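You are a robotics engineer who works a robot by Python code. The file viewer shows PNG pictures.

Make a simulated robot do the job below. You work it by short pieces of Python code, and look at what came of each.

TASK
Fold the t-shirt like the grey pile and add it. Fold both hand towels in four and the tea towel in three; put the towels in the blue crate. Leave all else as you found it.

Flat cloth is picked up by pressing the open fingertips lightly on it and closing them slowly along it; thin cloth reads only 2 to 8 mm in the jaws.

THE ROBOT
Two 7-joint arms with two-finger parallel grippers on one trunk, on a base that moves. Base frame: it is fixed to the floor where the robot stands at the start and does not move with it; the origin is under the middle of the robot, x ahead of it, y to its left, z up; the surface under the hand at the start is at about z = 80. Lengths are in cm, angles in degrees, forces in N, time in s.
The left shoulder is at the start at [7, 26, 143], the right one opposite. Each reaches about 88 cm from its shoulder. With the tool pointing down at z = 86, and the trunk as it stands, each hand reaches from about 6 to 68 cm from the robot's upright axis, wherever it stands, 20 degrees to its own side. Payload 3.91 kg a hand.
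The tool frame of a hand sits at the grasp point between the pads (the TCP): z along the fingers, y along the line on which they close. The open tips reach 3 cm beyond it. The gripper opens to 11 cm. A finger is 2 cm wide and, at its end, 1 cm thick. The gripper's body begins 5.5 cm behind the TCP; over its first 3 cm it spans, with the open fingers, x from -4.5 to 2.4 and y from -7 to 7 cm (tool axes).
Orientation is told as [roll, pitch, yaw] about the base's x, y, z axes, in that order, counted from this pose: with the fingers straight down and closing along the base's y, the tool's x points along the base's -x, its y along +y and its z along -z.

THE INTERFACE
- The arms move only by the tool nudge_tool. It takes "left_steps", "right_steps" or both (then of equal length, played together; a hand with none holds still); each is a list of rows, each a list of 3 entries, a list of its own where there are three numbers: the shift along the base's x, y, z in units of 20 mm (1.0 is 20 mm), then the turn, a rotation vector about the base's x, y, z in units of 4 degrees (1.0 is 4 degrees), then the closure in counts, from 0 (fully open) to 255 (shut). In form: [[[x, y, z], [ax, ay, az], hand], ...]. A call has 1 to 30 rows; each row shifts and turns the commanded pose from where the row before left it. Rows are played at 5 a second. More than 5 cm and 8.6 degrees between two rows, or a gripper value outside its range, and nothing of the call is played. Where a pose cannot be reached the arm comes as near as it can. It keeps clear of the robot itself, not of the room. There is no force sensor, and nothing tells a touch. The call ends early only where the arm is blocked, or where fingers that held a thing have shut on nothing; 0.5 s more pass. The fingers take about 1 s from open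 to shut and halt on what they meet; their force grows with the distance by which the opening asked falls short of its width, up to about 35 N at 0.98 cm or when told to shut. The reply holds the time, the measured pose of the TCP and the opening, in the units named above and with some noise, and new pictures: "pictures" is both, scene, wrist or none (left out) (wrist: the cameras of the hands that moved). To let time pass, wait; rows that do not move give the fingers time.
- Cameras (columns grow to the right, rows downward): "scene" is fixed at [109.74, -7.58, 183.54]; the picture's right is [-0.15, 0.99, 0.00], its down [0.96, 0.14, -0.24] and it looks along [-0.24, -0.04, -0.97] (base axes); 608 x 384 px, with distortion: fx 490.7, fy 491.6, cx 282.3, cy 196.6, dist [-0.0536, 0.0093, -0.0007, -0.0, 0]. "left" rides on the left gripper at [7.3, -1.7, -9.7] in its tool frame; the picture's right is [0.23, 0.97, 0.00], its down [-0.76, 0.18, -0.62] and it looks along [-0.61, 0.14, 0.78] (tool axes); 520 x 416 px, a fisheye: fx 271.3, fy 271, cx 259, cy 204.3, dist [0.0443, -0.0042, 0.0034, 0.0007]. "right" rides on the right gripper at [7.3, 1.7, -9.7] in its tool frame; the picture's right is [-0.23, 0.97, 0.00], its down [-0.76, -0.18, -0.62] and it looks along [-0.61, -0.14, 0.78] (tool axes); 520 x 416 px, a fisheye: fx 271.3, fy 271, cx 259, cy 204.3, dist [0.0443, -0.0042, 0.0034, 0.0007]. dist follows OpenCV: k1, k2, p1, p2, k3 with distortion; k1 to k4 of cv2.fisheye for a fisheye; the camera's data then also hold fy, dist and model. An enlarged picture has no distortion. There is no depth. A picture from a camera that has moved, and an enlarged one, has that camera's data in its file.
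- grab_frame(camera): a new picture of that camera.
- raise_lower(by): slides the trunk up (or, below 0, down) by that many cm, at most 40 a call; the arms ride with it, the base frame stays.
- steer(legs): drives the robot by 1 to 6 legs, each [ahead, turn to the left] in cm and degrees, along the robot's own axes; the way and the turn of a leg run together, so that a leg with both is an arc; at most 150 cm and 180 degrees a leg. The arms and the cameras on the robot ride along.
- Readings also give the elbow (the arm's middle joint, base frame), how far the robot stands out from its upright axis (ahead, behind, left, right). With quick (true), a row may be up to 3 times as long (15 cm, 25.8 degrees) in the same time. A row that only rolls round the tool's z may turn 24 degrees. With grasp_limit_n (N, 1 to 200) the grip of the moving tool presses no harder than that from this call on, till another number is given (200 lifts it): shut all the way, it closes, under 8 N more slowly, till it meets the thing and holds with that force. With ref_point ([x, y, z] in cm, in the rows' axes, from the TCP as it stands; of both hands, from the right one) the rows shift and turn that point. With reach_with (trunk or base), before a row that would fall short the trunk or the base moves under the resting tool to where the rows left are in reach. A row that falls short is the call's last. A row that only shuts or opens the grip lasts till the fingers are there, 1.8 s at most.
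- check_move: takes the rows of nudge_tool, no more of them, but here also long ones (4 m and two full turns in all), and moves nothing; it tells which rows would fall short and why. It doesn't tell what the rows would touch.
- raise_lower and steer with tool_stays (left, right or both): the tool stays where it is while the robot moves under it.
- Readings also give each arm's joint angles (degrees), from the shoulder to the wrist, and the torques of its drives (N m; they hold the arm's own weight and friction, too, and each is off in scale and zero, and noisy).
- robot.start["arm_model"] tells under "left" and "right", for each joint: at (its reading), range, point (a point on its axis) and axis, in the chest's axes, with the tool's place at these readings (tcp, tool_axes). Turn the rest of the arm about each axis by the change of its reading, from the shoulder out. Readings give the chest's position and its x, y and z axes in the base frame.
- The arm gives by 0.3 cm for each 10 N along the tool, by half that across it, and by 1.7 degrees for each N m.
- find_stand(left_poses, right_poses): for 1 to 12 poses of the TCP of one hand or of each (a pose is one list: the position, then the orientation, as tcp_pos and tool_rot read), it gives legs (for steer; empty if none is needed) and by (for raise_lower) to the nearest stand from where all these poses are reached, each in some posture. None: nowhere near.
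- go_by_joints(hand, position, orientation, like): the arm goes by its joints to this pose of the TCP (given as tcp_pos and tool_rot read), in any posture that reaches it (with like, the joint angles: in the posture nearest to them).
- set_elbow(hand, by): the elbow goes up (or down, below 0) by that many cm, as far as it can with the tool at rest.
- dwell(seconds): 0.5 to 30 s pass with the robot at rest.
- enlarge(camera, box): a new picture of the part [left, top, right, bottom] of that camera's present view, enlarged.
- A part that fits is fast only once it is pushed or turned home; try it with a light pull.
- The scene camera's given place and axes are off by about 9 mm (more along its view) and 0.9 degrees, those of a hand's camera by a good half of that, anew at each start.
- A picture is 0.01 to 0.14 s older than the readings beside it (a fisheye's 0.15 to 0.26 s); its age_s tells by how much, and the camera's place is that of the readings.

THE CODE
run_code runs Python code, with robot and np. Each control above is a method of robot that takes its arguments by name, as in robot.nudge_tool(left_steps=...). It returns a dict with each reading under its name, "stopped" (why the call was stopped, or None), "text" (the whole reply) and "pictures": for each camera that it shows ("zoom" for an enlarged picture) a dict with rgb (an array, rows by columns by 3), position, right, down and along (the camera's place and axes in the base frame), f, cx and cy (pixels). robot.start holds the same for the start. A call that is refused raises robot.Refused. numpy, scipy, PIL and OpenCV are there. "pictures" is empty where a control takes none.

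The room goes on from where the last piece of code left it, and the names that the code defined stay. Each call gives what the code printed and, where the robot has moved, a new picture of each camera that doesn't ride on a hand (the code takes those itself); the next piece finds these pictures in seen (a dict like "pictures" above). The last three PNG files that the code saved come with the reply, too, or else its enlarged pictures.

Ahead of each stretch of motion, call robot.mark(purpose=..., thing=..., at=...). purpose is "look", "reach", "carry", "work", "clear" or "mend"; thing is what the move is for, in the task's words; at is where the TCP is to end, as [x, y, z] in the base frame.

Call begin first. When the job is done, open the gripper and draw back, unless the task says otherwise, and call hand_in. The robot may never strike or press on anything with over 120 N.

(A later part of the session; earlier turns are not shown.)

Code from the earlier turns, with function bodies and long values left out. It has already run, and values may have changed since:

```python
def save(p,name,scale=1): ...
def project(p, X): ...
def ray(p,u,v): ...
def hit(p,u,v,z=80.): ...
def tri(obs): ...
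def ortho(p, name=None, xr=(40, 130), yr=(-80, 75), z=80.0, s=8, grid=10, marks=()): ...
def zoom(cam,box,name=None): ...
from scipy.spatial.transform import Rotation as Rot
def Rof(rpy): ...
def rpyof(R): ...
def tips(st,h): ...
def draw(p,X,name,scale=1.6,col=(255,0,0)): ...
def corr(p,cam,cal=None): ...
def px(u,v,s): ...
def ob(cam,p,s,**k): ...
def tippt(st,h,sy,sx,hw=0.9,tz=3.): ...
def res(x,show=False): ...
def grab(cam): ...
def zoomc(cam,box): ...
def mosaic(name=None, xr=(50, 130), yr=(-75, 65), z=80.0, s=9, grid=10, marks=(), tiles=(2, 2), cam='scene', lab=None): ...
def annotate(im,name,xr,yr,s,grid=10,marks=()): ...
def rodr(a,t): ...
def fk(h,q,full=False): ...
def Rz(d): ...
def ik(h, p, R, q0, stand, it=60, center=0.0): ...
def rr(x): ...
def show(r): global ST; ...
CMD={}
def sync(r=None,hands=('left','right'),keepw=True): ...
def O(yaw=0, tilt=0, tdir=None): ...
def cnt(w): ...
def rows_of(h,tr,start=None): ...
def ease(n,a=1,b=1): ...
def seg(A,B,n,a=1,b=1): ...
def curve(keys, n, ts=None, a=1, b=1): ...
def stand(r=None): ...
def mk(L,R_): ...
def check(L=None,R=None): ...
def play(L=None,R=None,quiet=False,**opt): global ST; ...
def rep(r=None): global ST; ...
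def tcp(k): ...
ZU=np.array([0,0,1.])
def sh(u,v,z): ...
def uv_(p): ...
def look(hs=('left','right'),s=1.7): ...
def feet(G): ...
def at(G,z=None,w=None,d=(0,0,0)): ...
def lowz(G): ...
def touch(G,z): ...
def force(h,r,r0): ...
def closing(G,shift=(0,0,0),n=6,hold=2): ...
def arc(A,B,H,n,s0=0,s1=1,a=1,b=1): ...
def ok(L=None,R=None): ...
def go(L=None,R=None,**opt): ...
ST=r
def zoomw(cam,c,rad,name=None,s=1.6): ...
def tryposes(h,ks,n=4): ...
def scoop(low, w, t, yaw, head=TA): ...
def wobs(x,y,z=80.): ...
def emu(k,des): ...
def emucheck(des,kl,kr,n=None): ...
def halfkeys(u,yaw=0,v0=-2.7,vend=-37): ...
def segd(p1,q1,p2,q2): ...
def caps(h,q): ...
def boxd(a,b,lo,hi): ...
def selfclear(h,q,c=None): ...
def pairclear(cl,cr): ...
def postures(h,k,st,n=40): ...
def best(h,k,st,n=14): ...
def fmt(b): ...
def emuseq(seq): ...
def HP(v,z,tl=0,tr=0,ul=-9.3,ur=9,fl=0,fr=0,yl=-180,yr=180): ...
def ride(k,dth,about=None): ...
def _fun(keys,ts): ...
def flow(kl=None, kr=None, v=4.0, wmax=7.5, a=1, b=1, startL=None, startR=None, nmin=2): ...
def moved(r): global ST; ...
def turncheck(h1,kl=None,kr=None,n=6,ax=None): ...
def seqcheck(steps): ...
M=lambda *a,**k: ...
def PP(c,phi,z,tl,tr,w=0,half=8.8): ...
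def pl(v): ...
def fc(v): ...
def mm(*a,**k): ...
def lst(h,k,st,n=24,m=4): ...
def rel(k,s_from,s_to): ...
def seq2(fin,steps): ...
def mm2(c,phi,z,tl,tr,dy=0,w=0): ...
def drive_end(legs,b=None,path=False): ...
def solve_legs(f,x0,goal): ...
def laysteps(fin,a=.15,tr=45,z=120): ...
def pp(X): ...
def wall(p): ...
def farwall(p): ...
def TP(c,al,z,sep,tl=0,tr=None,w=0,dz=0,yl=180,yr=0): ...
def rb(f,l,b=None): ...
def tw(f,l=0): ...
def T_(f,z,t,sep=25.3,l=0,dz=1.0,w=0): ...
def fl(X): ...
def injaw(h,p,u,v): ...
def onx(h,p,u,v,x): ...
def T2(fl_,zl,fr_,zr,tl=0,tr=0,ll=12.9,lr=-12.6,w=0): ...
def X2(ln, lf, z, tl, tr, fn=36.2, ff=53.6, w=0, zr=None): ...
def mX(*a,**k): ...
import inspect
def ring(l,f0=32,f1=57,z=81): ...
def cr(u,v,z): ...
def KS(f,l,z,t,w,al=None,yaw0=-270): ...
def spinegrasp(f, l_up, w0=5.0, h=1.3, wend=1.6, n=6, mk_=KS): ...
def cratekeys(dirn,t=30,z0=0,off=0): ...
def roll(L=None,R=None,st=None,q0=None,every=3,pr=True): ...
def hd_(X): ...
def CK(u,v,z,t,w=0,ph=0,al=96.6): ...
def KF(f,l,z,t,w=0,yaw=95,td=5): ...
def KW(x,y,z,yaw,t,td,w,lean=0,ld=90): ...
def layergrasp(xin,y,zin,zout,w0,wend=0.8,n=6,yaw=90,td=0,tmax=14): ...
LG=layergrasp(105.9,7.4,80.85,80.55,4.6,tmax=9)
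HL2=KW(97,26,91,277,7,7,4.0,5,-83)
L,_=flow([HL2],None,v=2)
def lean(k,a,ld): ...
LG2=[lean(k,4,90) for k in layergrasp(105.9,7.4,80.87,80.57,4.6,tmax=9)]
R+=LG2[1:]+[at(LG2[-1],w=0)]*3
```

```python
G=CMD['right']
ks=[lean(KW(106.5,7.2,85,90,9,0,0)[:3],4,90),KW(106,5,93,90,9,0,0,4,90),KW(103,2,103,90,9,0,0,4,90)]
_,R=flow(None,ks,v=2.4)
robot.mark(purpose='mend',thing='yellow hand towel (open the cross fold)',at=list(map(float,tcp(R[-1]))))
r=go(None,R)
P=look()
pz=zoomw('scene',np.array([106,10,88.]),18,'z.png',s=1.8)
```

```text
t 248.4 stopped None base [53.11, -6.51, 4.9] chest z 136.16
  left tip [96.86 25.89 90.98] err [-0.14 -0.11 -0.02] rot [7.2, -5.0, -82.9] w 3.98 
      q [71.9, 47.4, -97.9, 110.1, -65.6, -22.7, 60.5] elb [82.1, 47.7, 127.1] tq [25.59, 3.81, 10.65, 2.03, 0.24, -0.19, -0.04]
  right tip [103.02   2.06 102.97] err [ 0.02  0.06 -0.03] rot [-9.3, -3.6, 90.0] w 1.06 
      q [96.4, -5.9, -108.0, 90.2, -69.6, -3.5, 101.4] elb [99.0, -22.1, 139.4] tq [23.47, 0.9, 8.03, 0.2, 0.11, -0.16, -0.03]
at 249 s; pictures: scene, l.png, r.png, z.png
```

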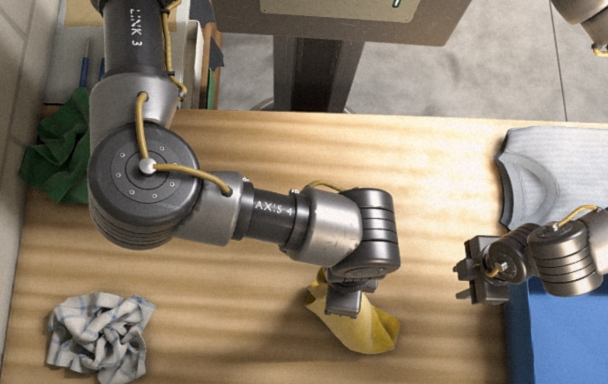

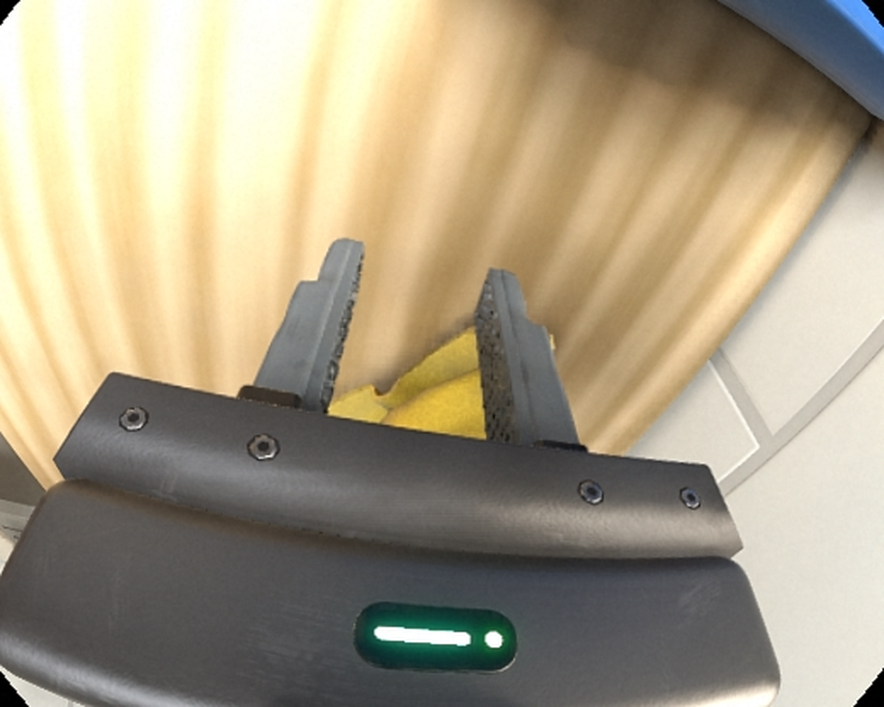

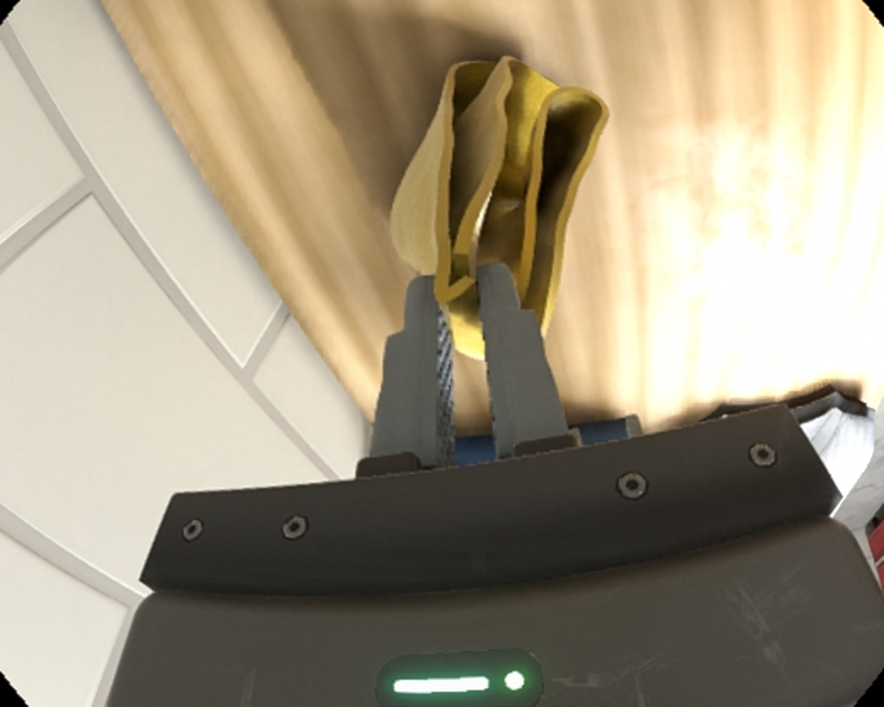

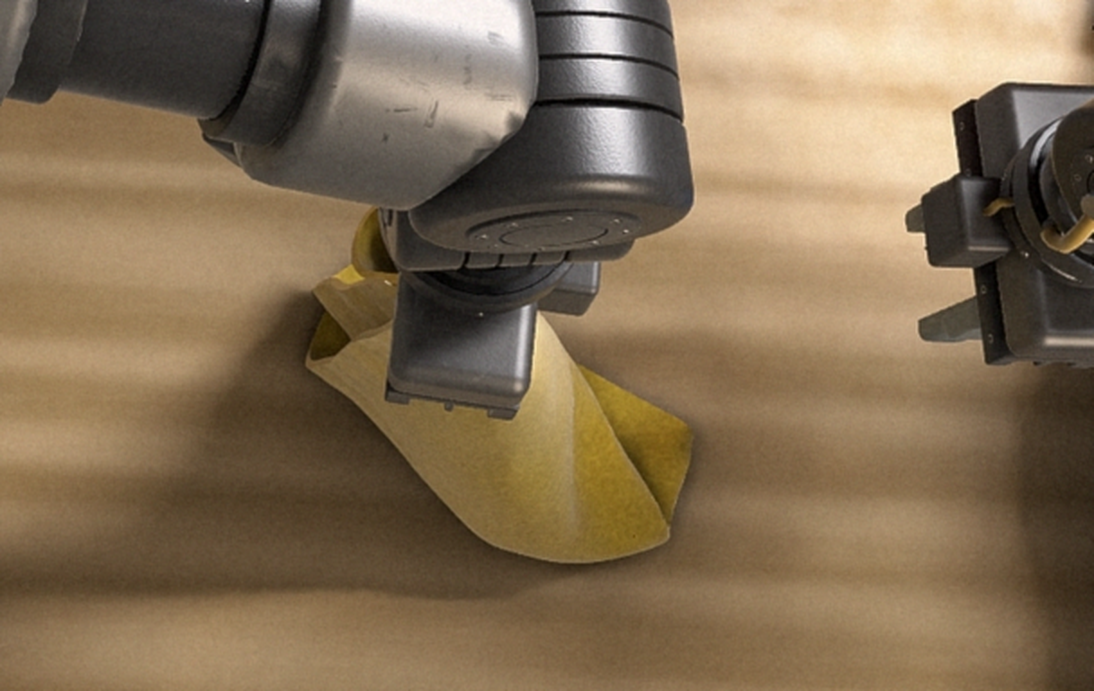

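```python
pr=zoomc('right',[210,20,380,220]); save(pr,'r2.png',2.0)
pz2=zoomw('scene',np.array([103,2,86.]),8,'z.png',s=2.0)
print(tri([(pz,*px(352,238,1.8)),(P['right'],*px(585,88,1.7))]))
print(tri([(pz,*px(313,292,1.8)),(P['right'],*px(507,57,1.7))]))
print(tri([(pz,*px(305,360,1.8)),(P['right'],*px(455,64,1.7))]))
```

```text
(array([98.32704166, -1.28949246, 90.69126998]), [np.float64(0.8215906240262962), np.float64(0.8215906240262612)])
(array([101.40059213,  -2.47837326,  84.34467504]), [np.float64(0.037147314450532744), np.float64(0.0371473144505341)])
(array([104.7525901 ,  -2.44680827,  83.49276007]), [np.float64(0.046375774666387454), np.float64(0.04637577466639088)])
at 249 s; pictures: r2.png, z.png
```

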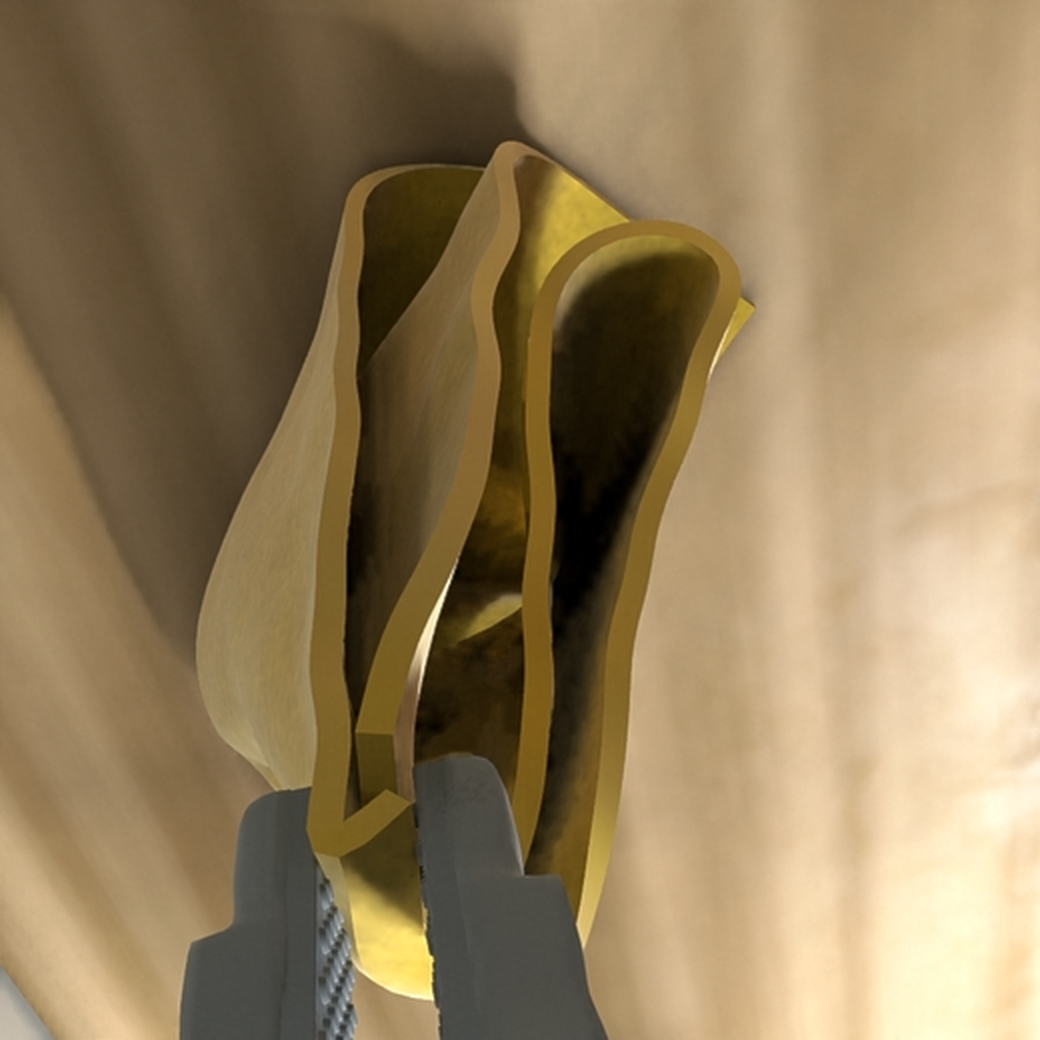

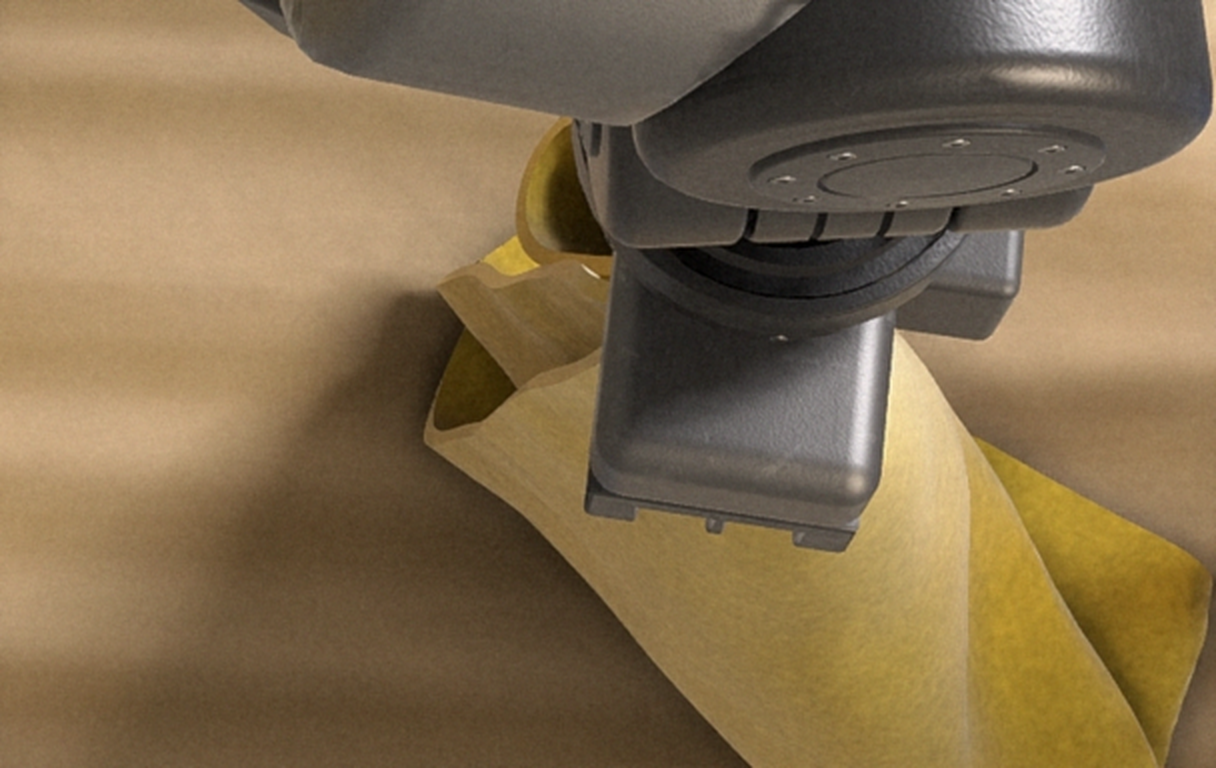

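```python
print(tri([(pz2,*px(517,205,2)),(pr,*px(660,222,2))]))
ks=[KW(104.5,1,97.5,92,9,0,0,4,90),KW(109,-3,91,103,10,0,0,6,90),KW(114.5,-8.5,85,120,10,0,0,8,90)]
_,R=flow(None,ks,v=2.2)
robot.mark(purpose='mend',thing='yellow hand towel (lay out its side edge)',at=list(map(float,tcp(R[-1]))))
r=go(None,R)
P=look()
pz=zoomw('scene',np.array([106,2,82.]),16,'z.png',s=1.9)
```

```text
(array([98.82624307, -0.82000301, 85.88990183]), [np.float64(0.4088890457462816), np.float64(0.4088890457462953)])
t 252.3 stopped None base [53.11, -6.51, 4.9] chest z 136.33
  left tip [96.86 25.89 90.98] err [-0.14 -0.11 -0.02] rot [7.2, -5.0, -82.8] w 3.98 
      q [71.7, 47.3, -97.9, 109.9, -65.4, -22.8, 60.3] elb [82.1, 47.69, 127.2] tq [24.62, 3.06, 10.51, 1.58, 0.33, -0.27, -0.06]
  right tip [114.55  -8.48  85.  ] err [0.05 0.02 0.  ] rot [-12.5, -1.7, 119.4] w 1.08 
      q [78.3, 4.1, -122.1, 63.4, -44.7, -3.3, 39.5] elb [99.2, -29.0, 127.0] tq [26.87, -1.04, 6.18, -0.3, 0.46, -0.01, 0.08]
at 253 s; pictures: scene, l.png, r.png, z.png
```

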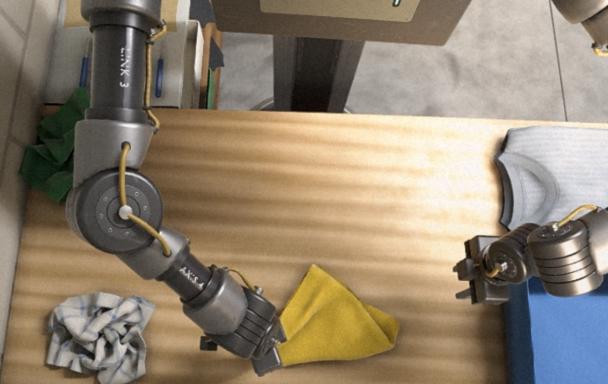

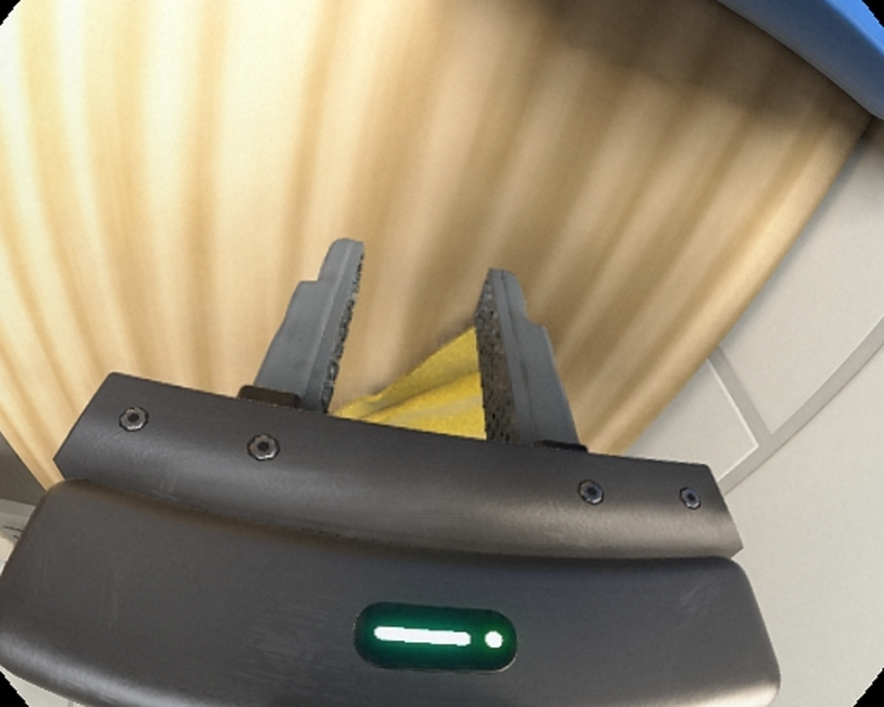

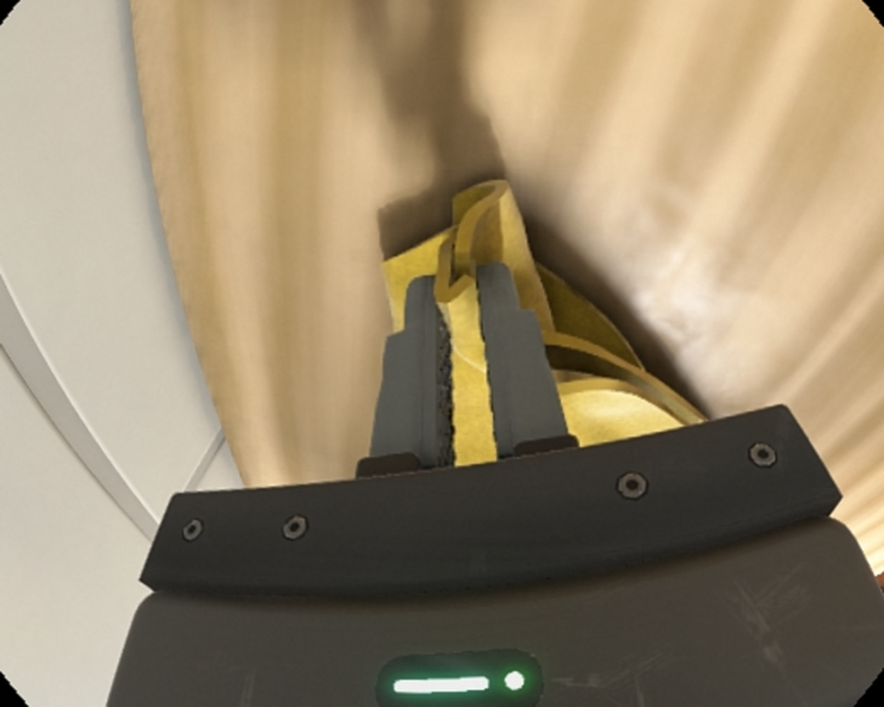

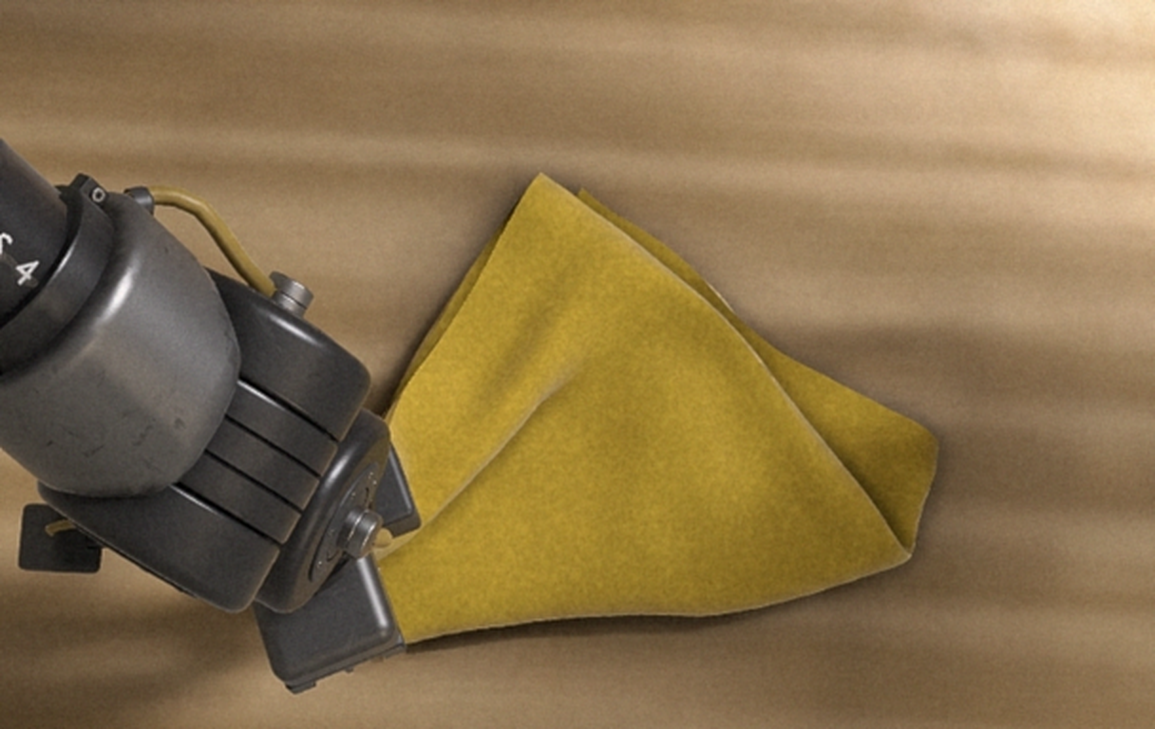

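```python
pz=zoomw('scene',np.array([103,0,81.]),8,'z.png',s=2.0)
ortho(pz,'o.png',xr=(93,115),yr=(-12,12),z=81.2,s=38,grid=5)
pr=zoomc('right',[280,140,440,260]); save(pr,'r2.png',1.8)
```

```text
at 254 s; pictures: z.png, o.png, r2.png
```

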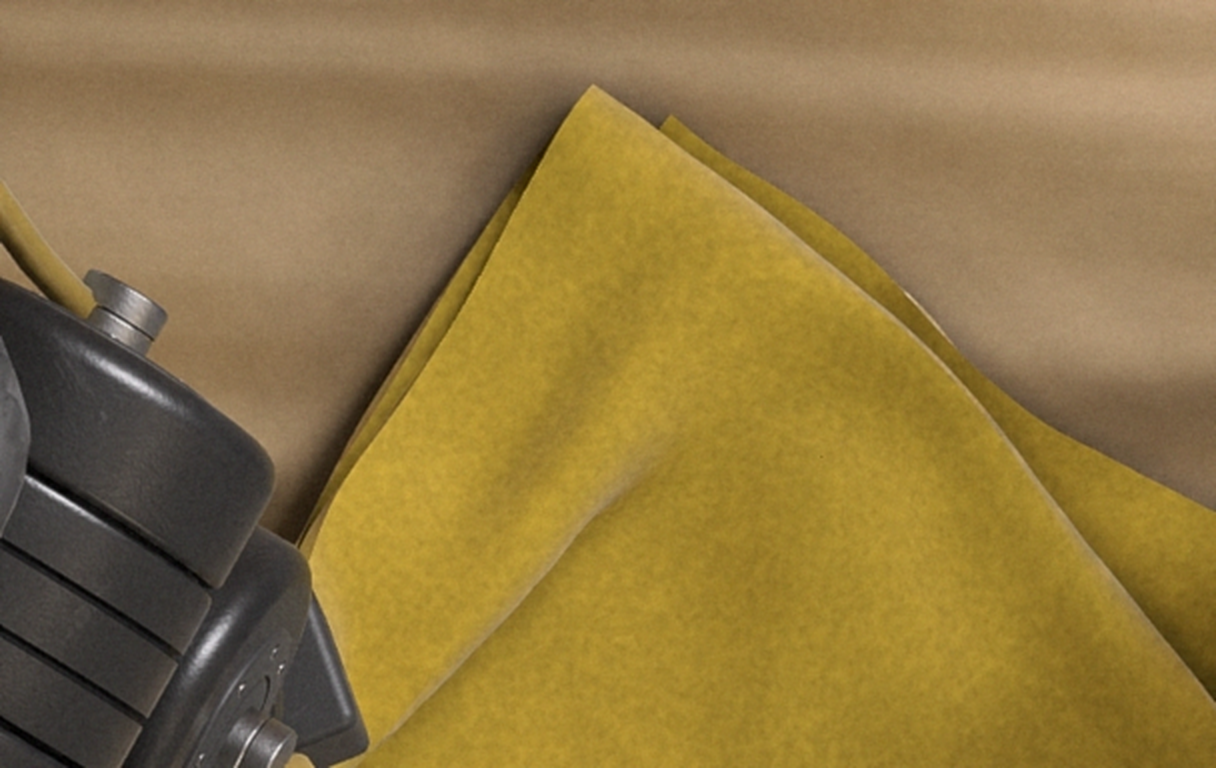

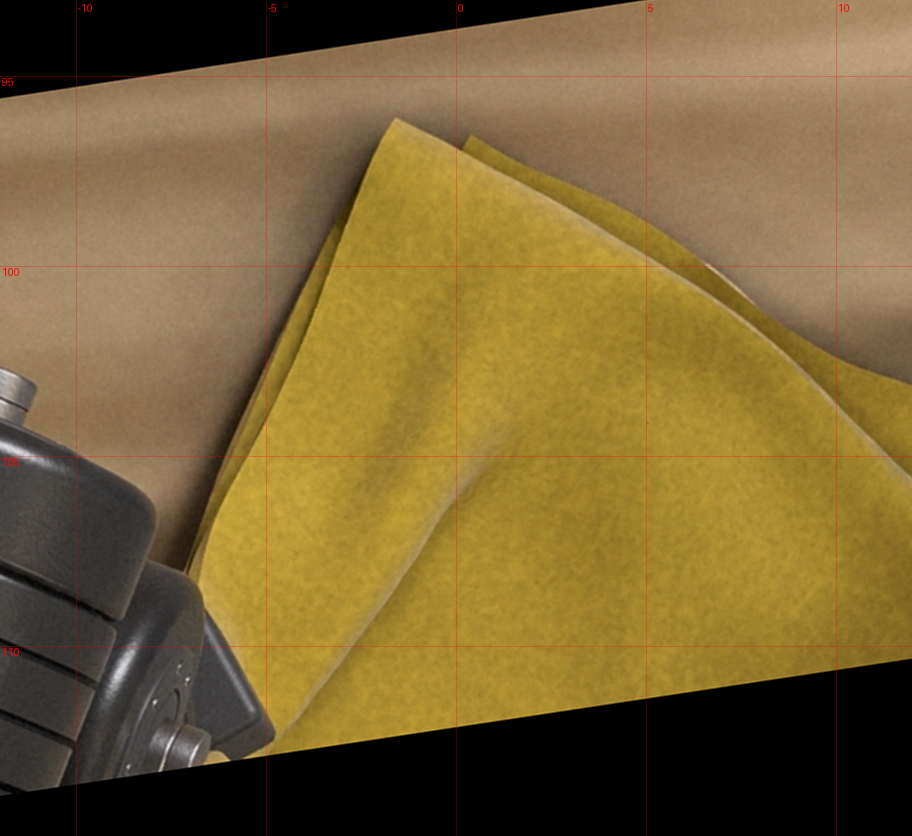

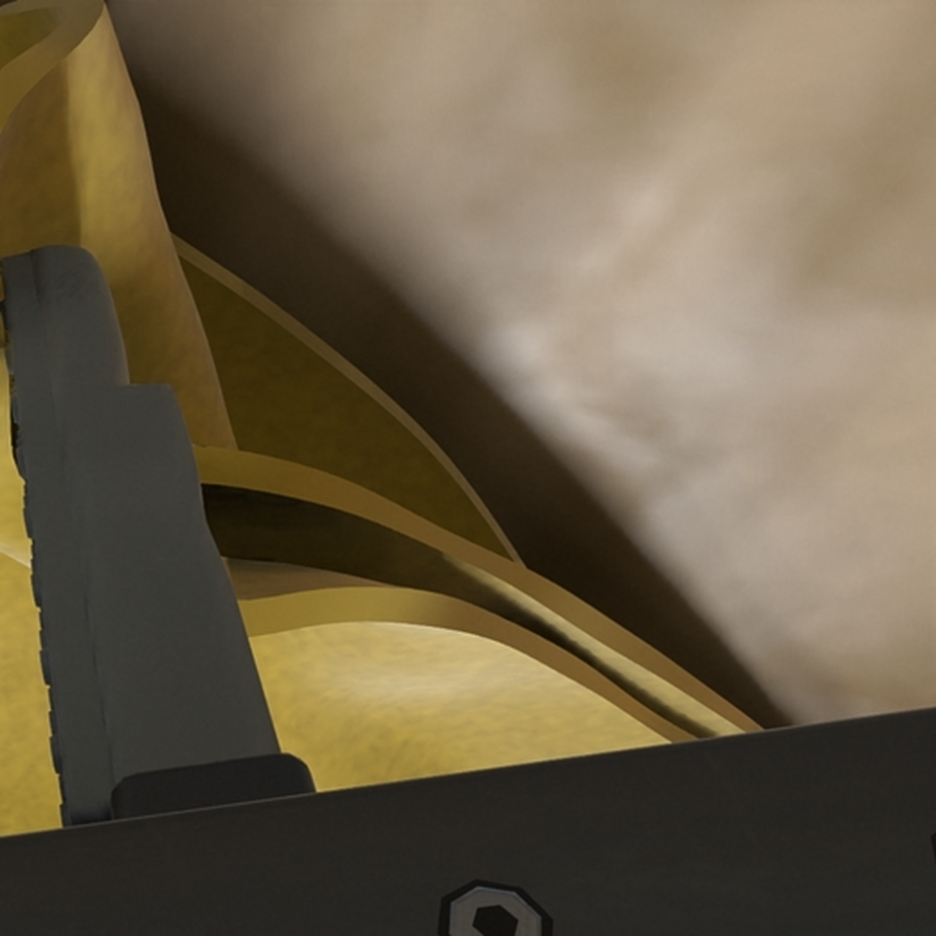

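```python
def layergrasp(pin,td,yaw,zin,zout,w0,wend=0.8,n=6,tmax=9):
    out=[]; d=np.array([np.cos(np.radians(td)),np.sin(np.radians(td)),0]); pin=np.array([pin[0],pin[1],0.])
    zo=np.interp(np.arange(n+1),np.linspace(0,n,len(np.atleast_1d(zout))),np.atleast_1d(zout))
    for w,z in zip(np.linspace(w0,wend,n+1),zo):
        t=min(tmax,np.degrees(np.arcsin(min((zin-z)/w,0.6)))); c,s=np.cos(np.radians(t)),np.sin(np.radians(t))
        out.append((pin-d*w/2*c+ZU*(z+w/2*s),O(yaw,t,td),w))
    return out
LG=[lean(k,4,-23) for k in layergrasp((99.35,0.93),67,337,80.85,[80.2,80.2,80.25,80.45,80.55,80.55,80.55],4.3)]
HL=at(LG[0],84.3)
L,_=flow([KW(96,12,90,305,7,35,4.3,4,-55),HL],None,v=3)
print(ok(L)); q=roll(L,pr=False); print(np.round(q['left']))
robot.mark(purpose='mend',thing='yellow hand towel (reach its closed corner)',at=list(map(float,tcp(HL))))
r=go(L)
P=look(('left',))
ortho(P['left'],'o.png',xr=(91,107),yr=(-8,8),z=80.9,s=50,grid=2,marks=[np.r_[x[:2],80.9] for x in feet(LG[0])])
```

```text
True
worst pair 0.7 wall 36.2
[  65.   -2. -101.   77.  -80.  -31.  144.]
t 256.4 stopped None base [53.11, -6.51, 4.9] chest z 136.36
  left tip [98.42 -1.22 84.28] err [-0.1  -0.2  -0.02] rot [8.8, -3.8, -23.1] w 4.27 
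      q [72.2, -5.4, -114.0, 79.8, -70.9, -21.5, 150.0] elb [93.71, 16.5, 123.7] tq [28.54, -2.89, 9.18, 1.28, -0.07, -0.31, -0.08]
  right tip [114.54  -8.46  84.99] err [ 0.04  0.04 -0.01] rot [-12.5, -1.7, 119.3] w 1.08 
      q [78.3, 4.0, -122.1, 63.3, -44.7, -3.3, 39.6] elb [99.2, -28.9, 127.1] tq [26.53, -0.57, 6.05, 0.46, 0.61, -0.11, 0.04]
at 256 s; pictures: scene, l.png, o.png
```

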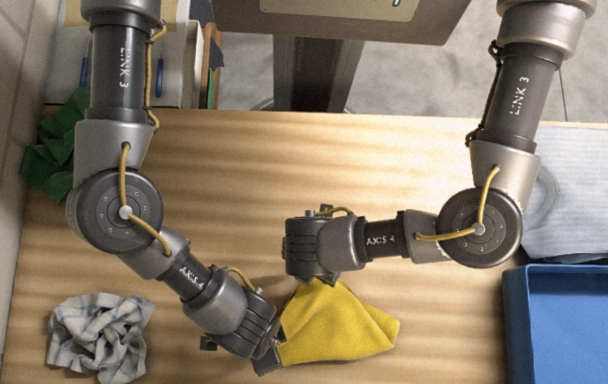

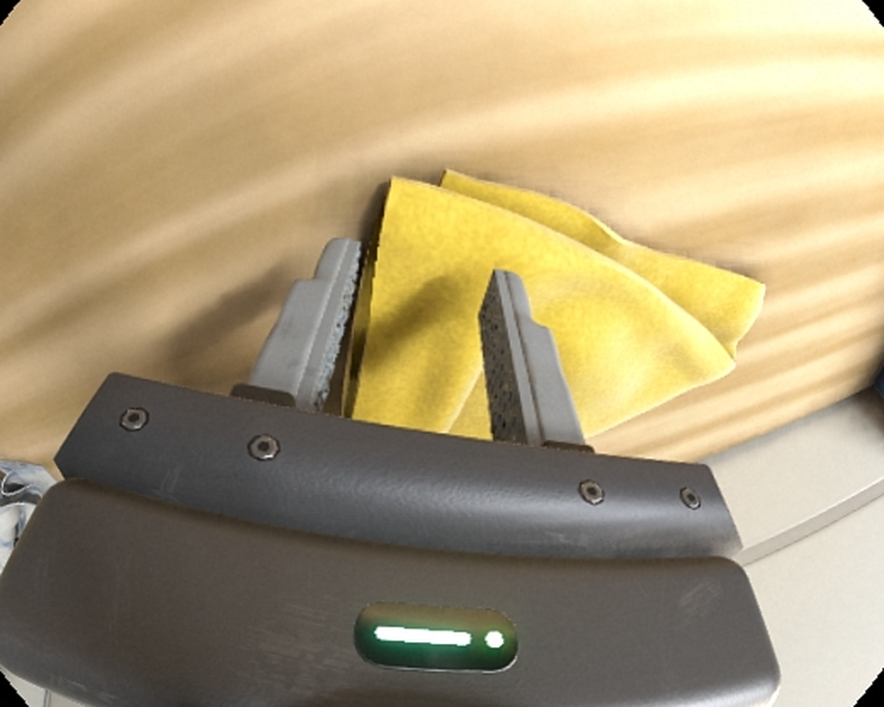

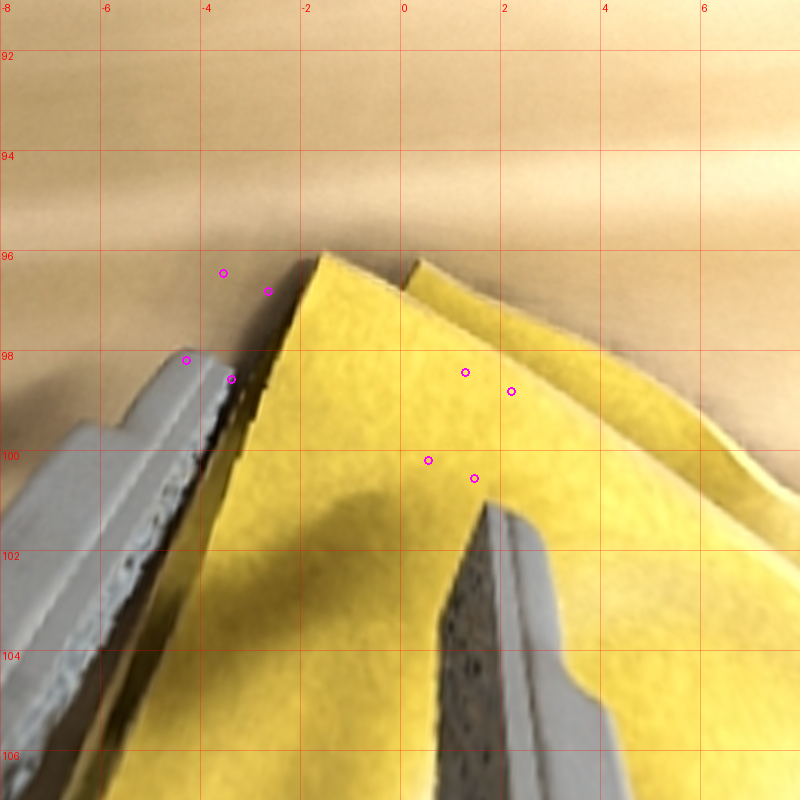

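```python
L,_=flow([LG[0]],None,v=1.8); L+=LG[1:]+[at(LG[-1],w=0)]*3
q=roll(L,pr=False)
cl,cr_=caps('left',q['left']),caps('right',q['right'])
print(sorted([(round(segd(a[0],a[1],b[0],b[1])-a[2]-b[2],1),ka,kb) for ka,a in cl.items() for kb,b in cr_.items()])[:3])
r=go(L)
P=look(('left',))
pl_=zoomw('left',np.array([98.5,0,81.5]),3.5,'l2.png',s=1.8)
```

```text
worst pair 0.6 wall 36.2
[(np.float64(2.6), 'j5', 'j5'), (np.float64(3.1), 'j5', 'j6'), (np.float64(3.3), 'fore', 'j5')]
t 259.9 stopped None base [53.11, -6.51, 4.9] chest z 136.22
  left tip [99.02  0.32 80.77] err [-0.18 -0.25  0.15] rot [9.1, -4.2, -23.3] w 0.72 
      q [69.5, -4.5, -117.2, 75.4, -65.6, -22.3, 144.9] elb [93.1, 17.1, 121.8] tq [25.34, -3.33, 7.12, 1.14, -0.16, -0.1, -0.02]
  right tip [114.51  -8.46  85.01] err [0.01 0.04 0.01] rot [-12.5, -1.7, 119.3] w 1.08 
      q [78.4, 4.1, -122.0, 63.5, -44.8, -3.3, 39.7] elb [99.2, -29.0, 127.0] tq [26.55, -0.53, 6.16, 0.39, 0.58, -0.29, 0.03]
at 260 s; pictures: scene, l.png, l2.png
```

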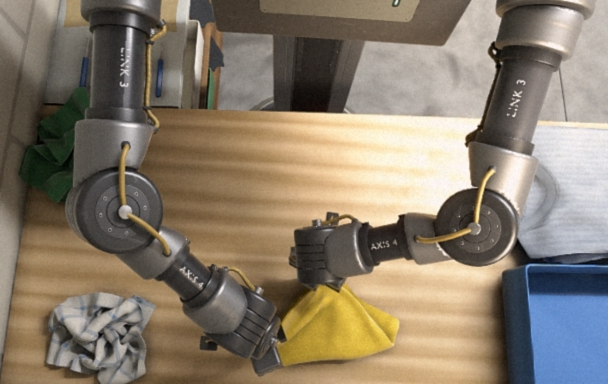

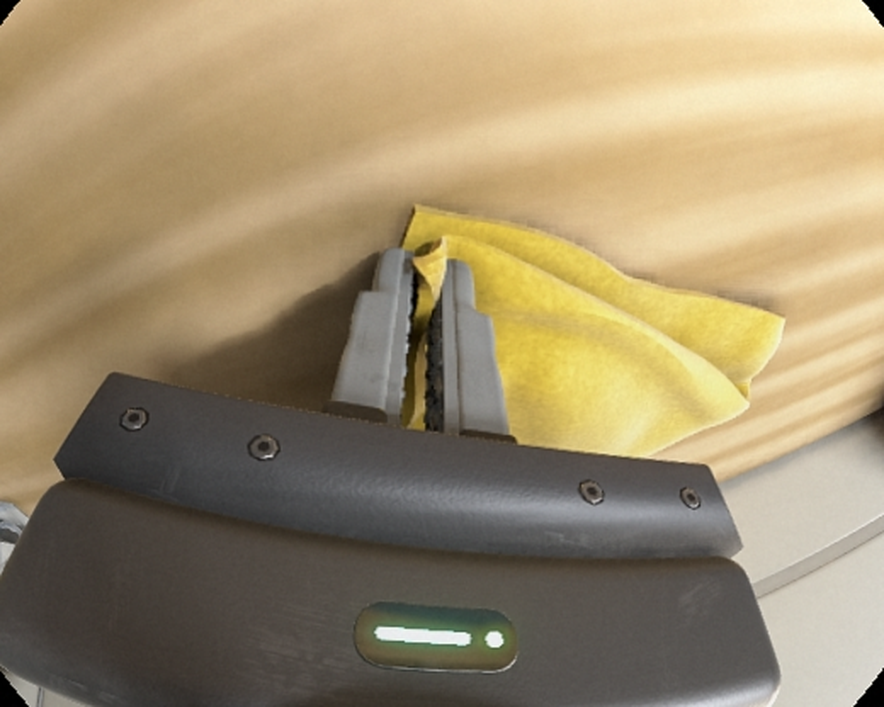

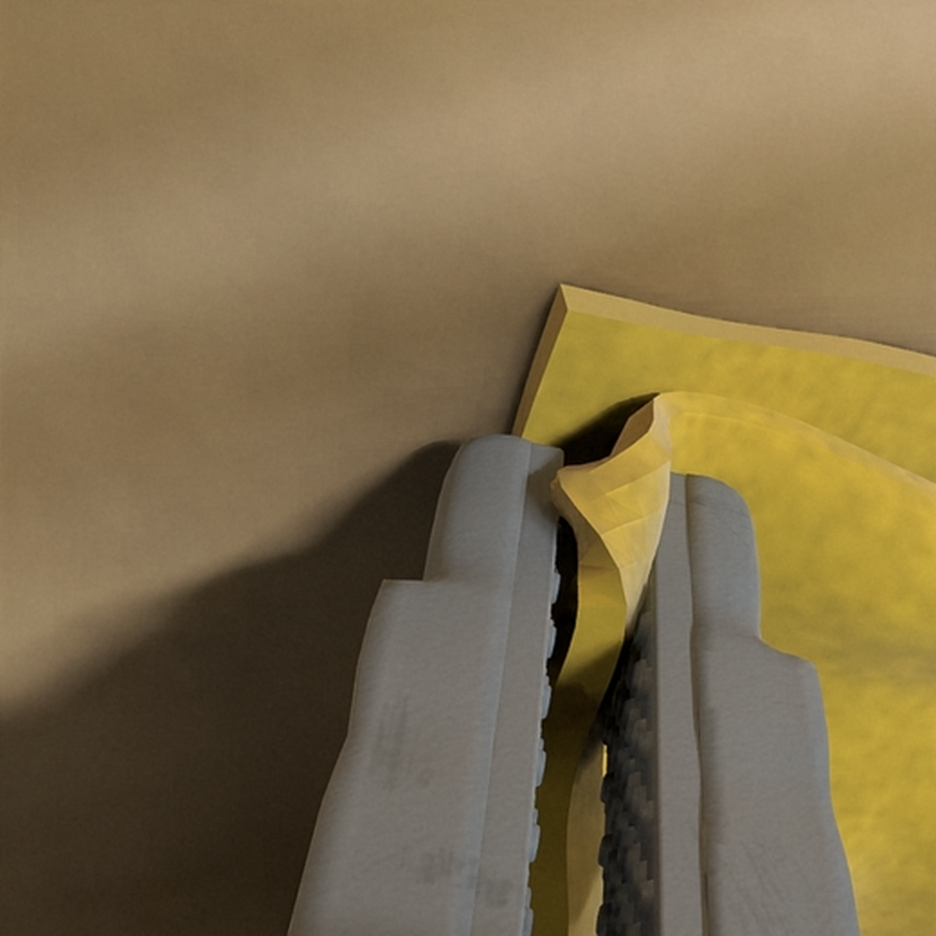

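```python
ks=[TP((106,-3.5),146,88,17.8,8,10,dz=-2,yl=186,yr=-18),TP((105,-1),125,99,18.2,10,10,yl=182,yr=-6),TP((104,0),97,112,18.3,18,18)]
L,R=flow([k[0] for k in ks],[k[1] for k in ks],v=3)
print(len(L),ok(L,R)); q=roll(L,R,every=4)
```

```text
14 True
3 pair 2.1 l elb [95, 20, 128] q [79, -1, -112, 89, -74, -16, 148] sc 2.9 e 0.0 r elb [100, -29, 129] q [82, 4, -123, 66, -46, 3, 33] sc 3.8 e 0.0 wall 35.9
7 pair 4.7 l elb [96, 25, 136] q [91, 8, -109, 106, -77, -12, 131] sc 4.3 e 0.0 r elb [100, -32, 137] q [94, 9, -115, 88, -59, -3, 54] sc 4.5 e 0.0 wall 33.0
11 pair 3.9 l elb [94, 30, 144] q [104, 15, -105, 117, -79, -9, 110] sc 5.1 e 0.0 r elb [99, -33, 145] q [105, 10, -107, 108, -72, -7, 91] sc 4.5 e 0.0 wall 32.4
13 pair 4.0 l elb [93, 31, 146] q [107, 16, -104, 118, -79, -8, 103] sc 5.3 e 0.0 r elb [99, -32, 147] q [108, 10, -105, 112, -75, -6, 100] sc 4.4 e 0.0 wall 32.9
worst pair 1.8 wall 32.2
at 260 s; pictures: scene
```

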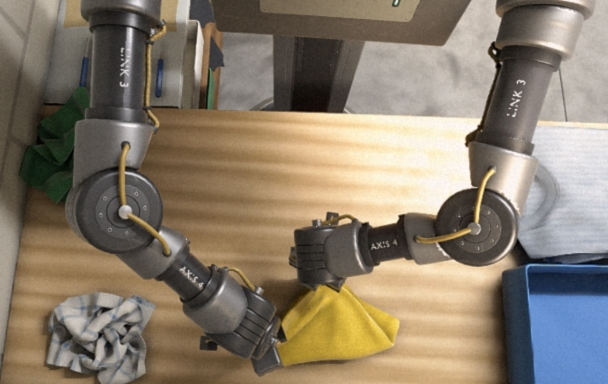

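```python
robot.mark(purpose='mend',thing='yellow hand towel (hang it straight)',at=list(map(float,tcp(L[-1]))))
r=go(L,R)
P=look()
pz=zoomw('scene',np.array([104,0,100.]),18,'z.png',s=1.7)
```

```text
t 263.3 stopped None base [53.11, -6.51, 4.9] chest z 136.35
  left tip [102.71   8.97 112.01] err [-0.18 -0.11  0.01] rot [18.0, 0.1, -83.0] w 0.67 
      q [112.3, 14.2, -112.3, 118.9, -70.0, -6.2, 104.7] elb [92.4, 29.3, 149.4] tq [28.65, 0.12, 9.65, -0.83, -0.26, -0.53, -0.05]
  right tip [105.18  -9.04 112.01] err [0.06 0.05 0.01] rot [-18.0, 0.0, 97.1] w 1.06 
      q [110.2, 8.9, -109.3, 112.7, -70.9, -5.3, 100.5] elb [98.5, -31.9, 148.5] tq [22.09, 2.6, 7.01, -0.98, -0.06, -0.28, 0.01]
at 264 s; pictures: scene, l.png, r.png, z.png
```

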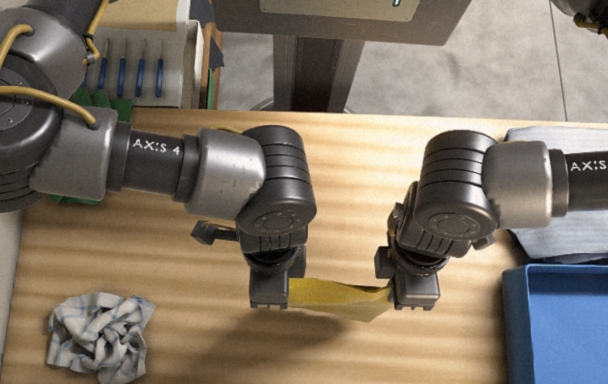

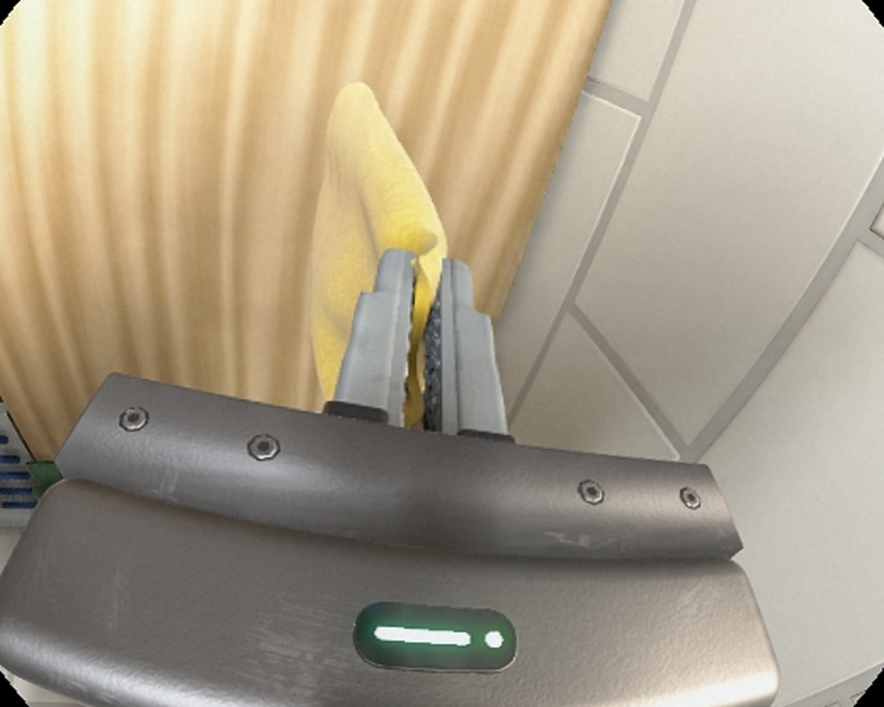

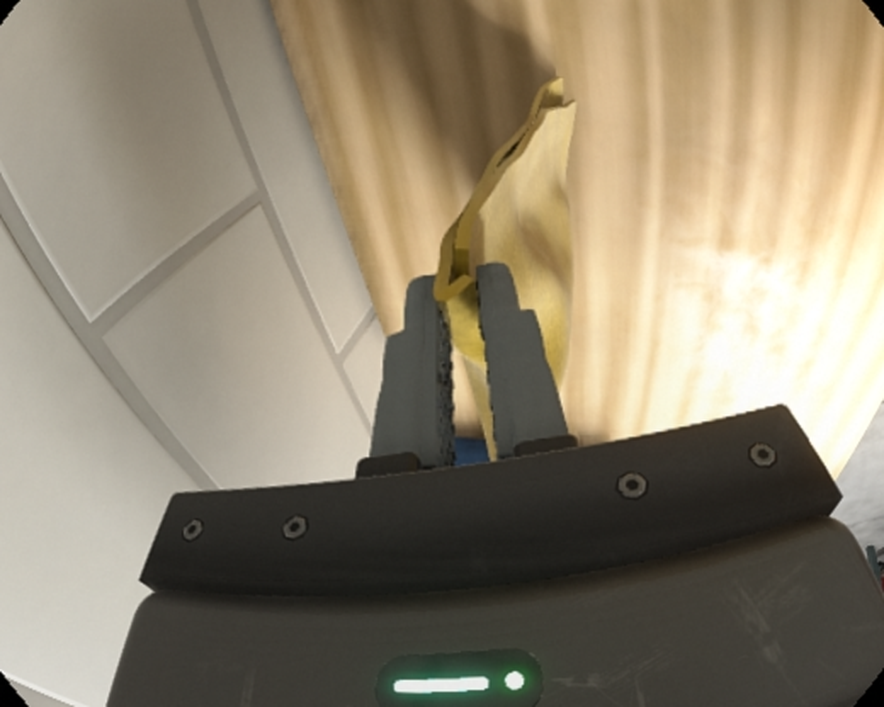

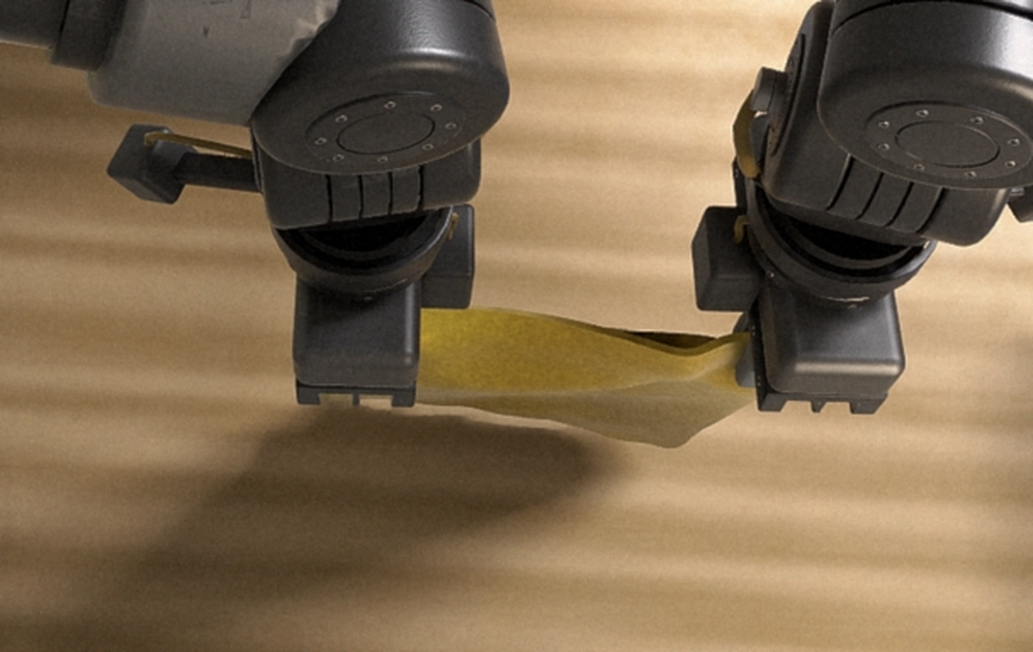

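```python
pl_=zoomw('left',tcp(CMD['left'])+2.5*CMD['left'][1][:,2],3.0,'l2.png',s=1.6)
pr=zoomc('right',[230,20,370,200]); save(pr,'r2.png',1.6)
print(ST['stands out'],ST['trunk travel left (down, up)'])
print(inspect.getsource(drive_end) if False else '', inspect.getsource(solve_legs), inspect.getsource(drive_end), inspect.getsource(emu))
```

```text
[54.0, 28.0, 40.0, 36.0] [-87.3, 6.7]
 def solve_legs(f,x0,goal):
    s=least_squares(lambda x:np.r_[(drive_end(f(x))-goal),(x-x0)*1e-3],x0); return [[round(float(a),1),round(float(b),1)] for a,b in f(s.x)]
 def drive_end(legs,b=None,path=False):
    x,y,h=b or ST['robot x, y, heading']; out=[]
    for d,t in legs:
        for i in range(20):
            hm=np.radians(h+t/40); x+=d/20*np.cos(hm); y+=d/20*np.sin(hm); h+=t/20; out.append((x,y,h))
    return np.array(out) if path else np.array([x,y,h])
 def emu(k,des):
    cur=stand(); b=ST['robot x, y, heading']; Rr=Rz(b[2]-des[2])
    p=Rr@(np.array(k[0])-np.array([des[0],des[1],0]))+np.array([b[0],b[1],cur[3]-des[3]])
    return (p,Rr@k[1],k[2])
at 266 s; pictures: l2.png, r2.png
```

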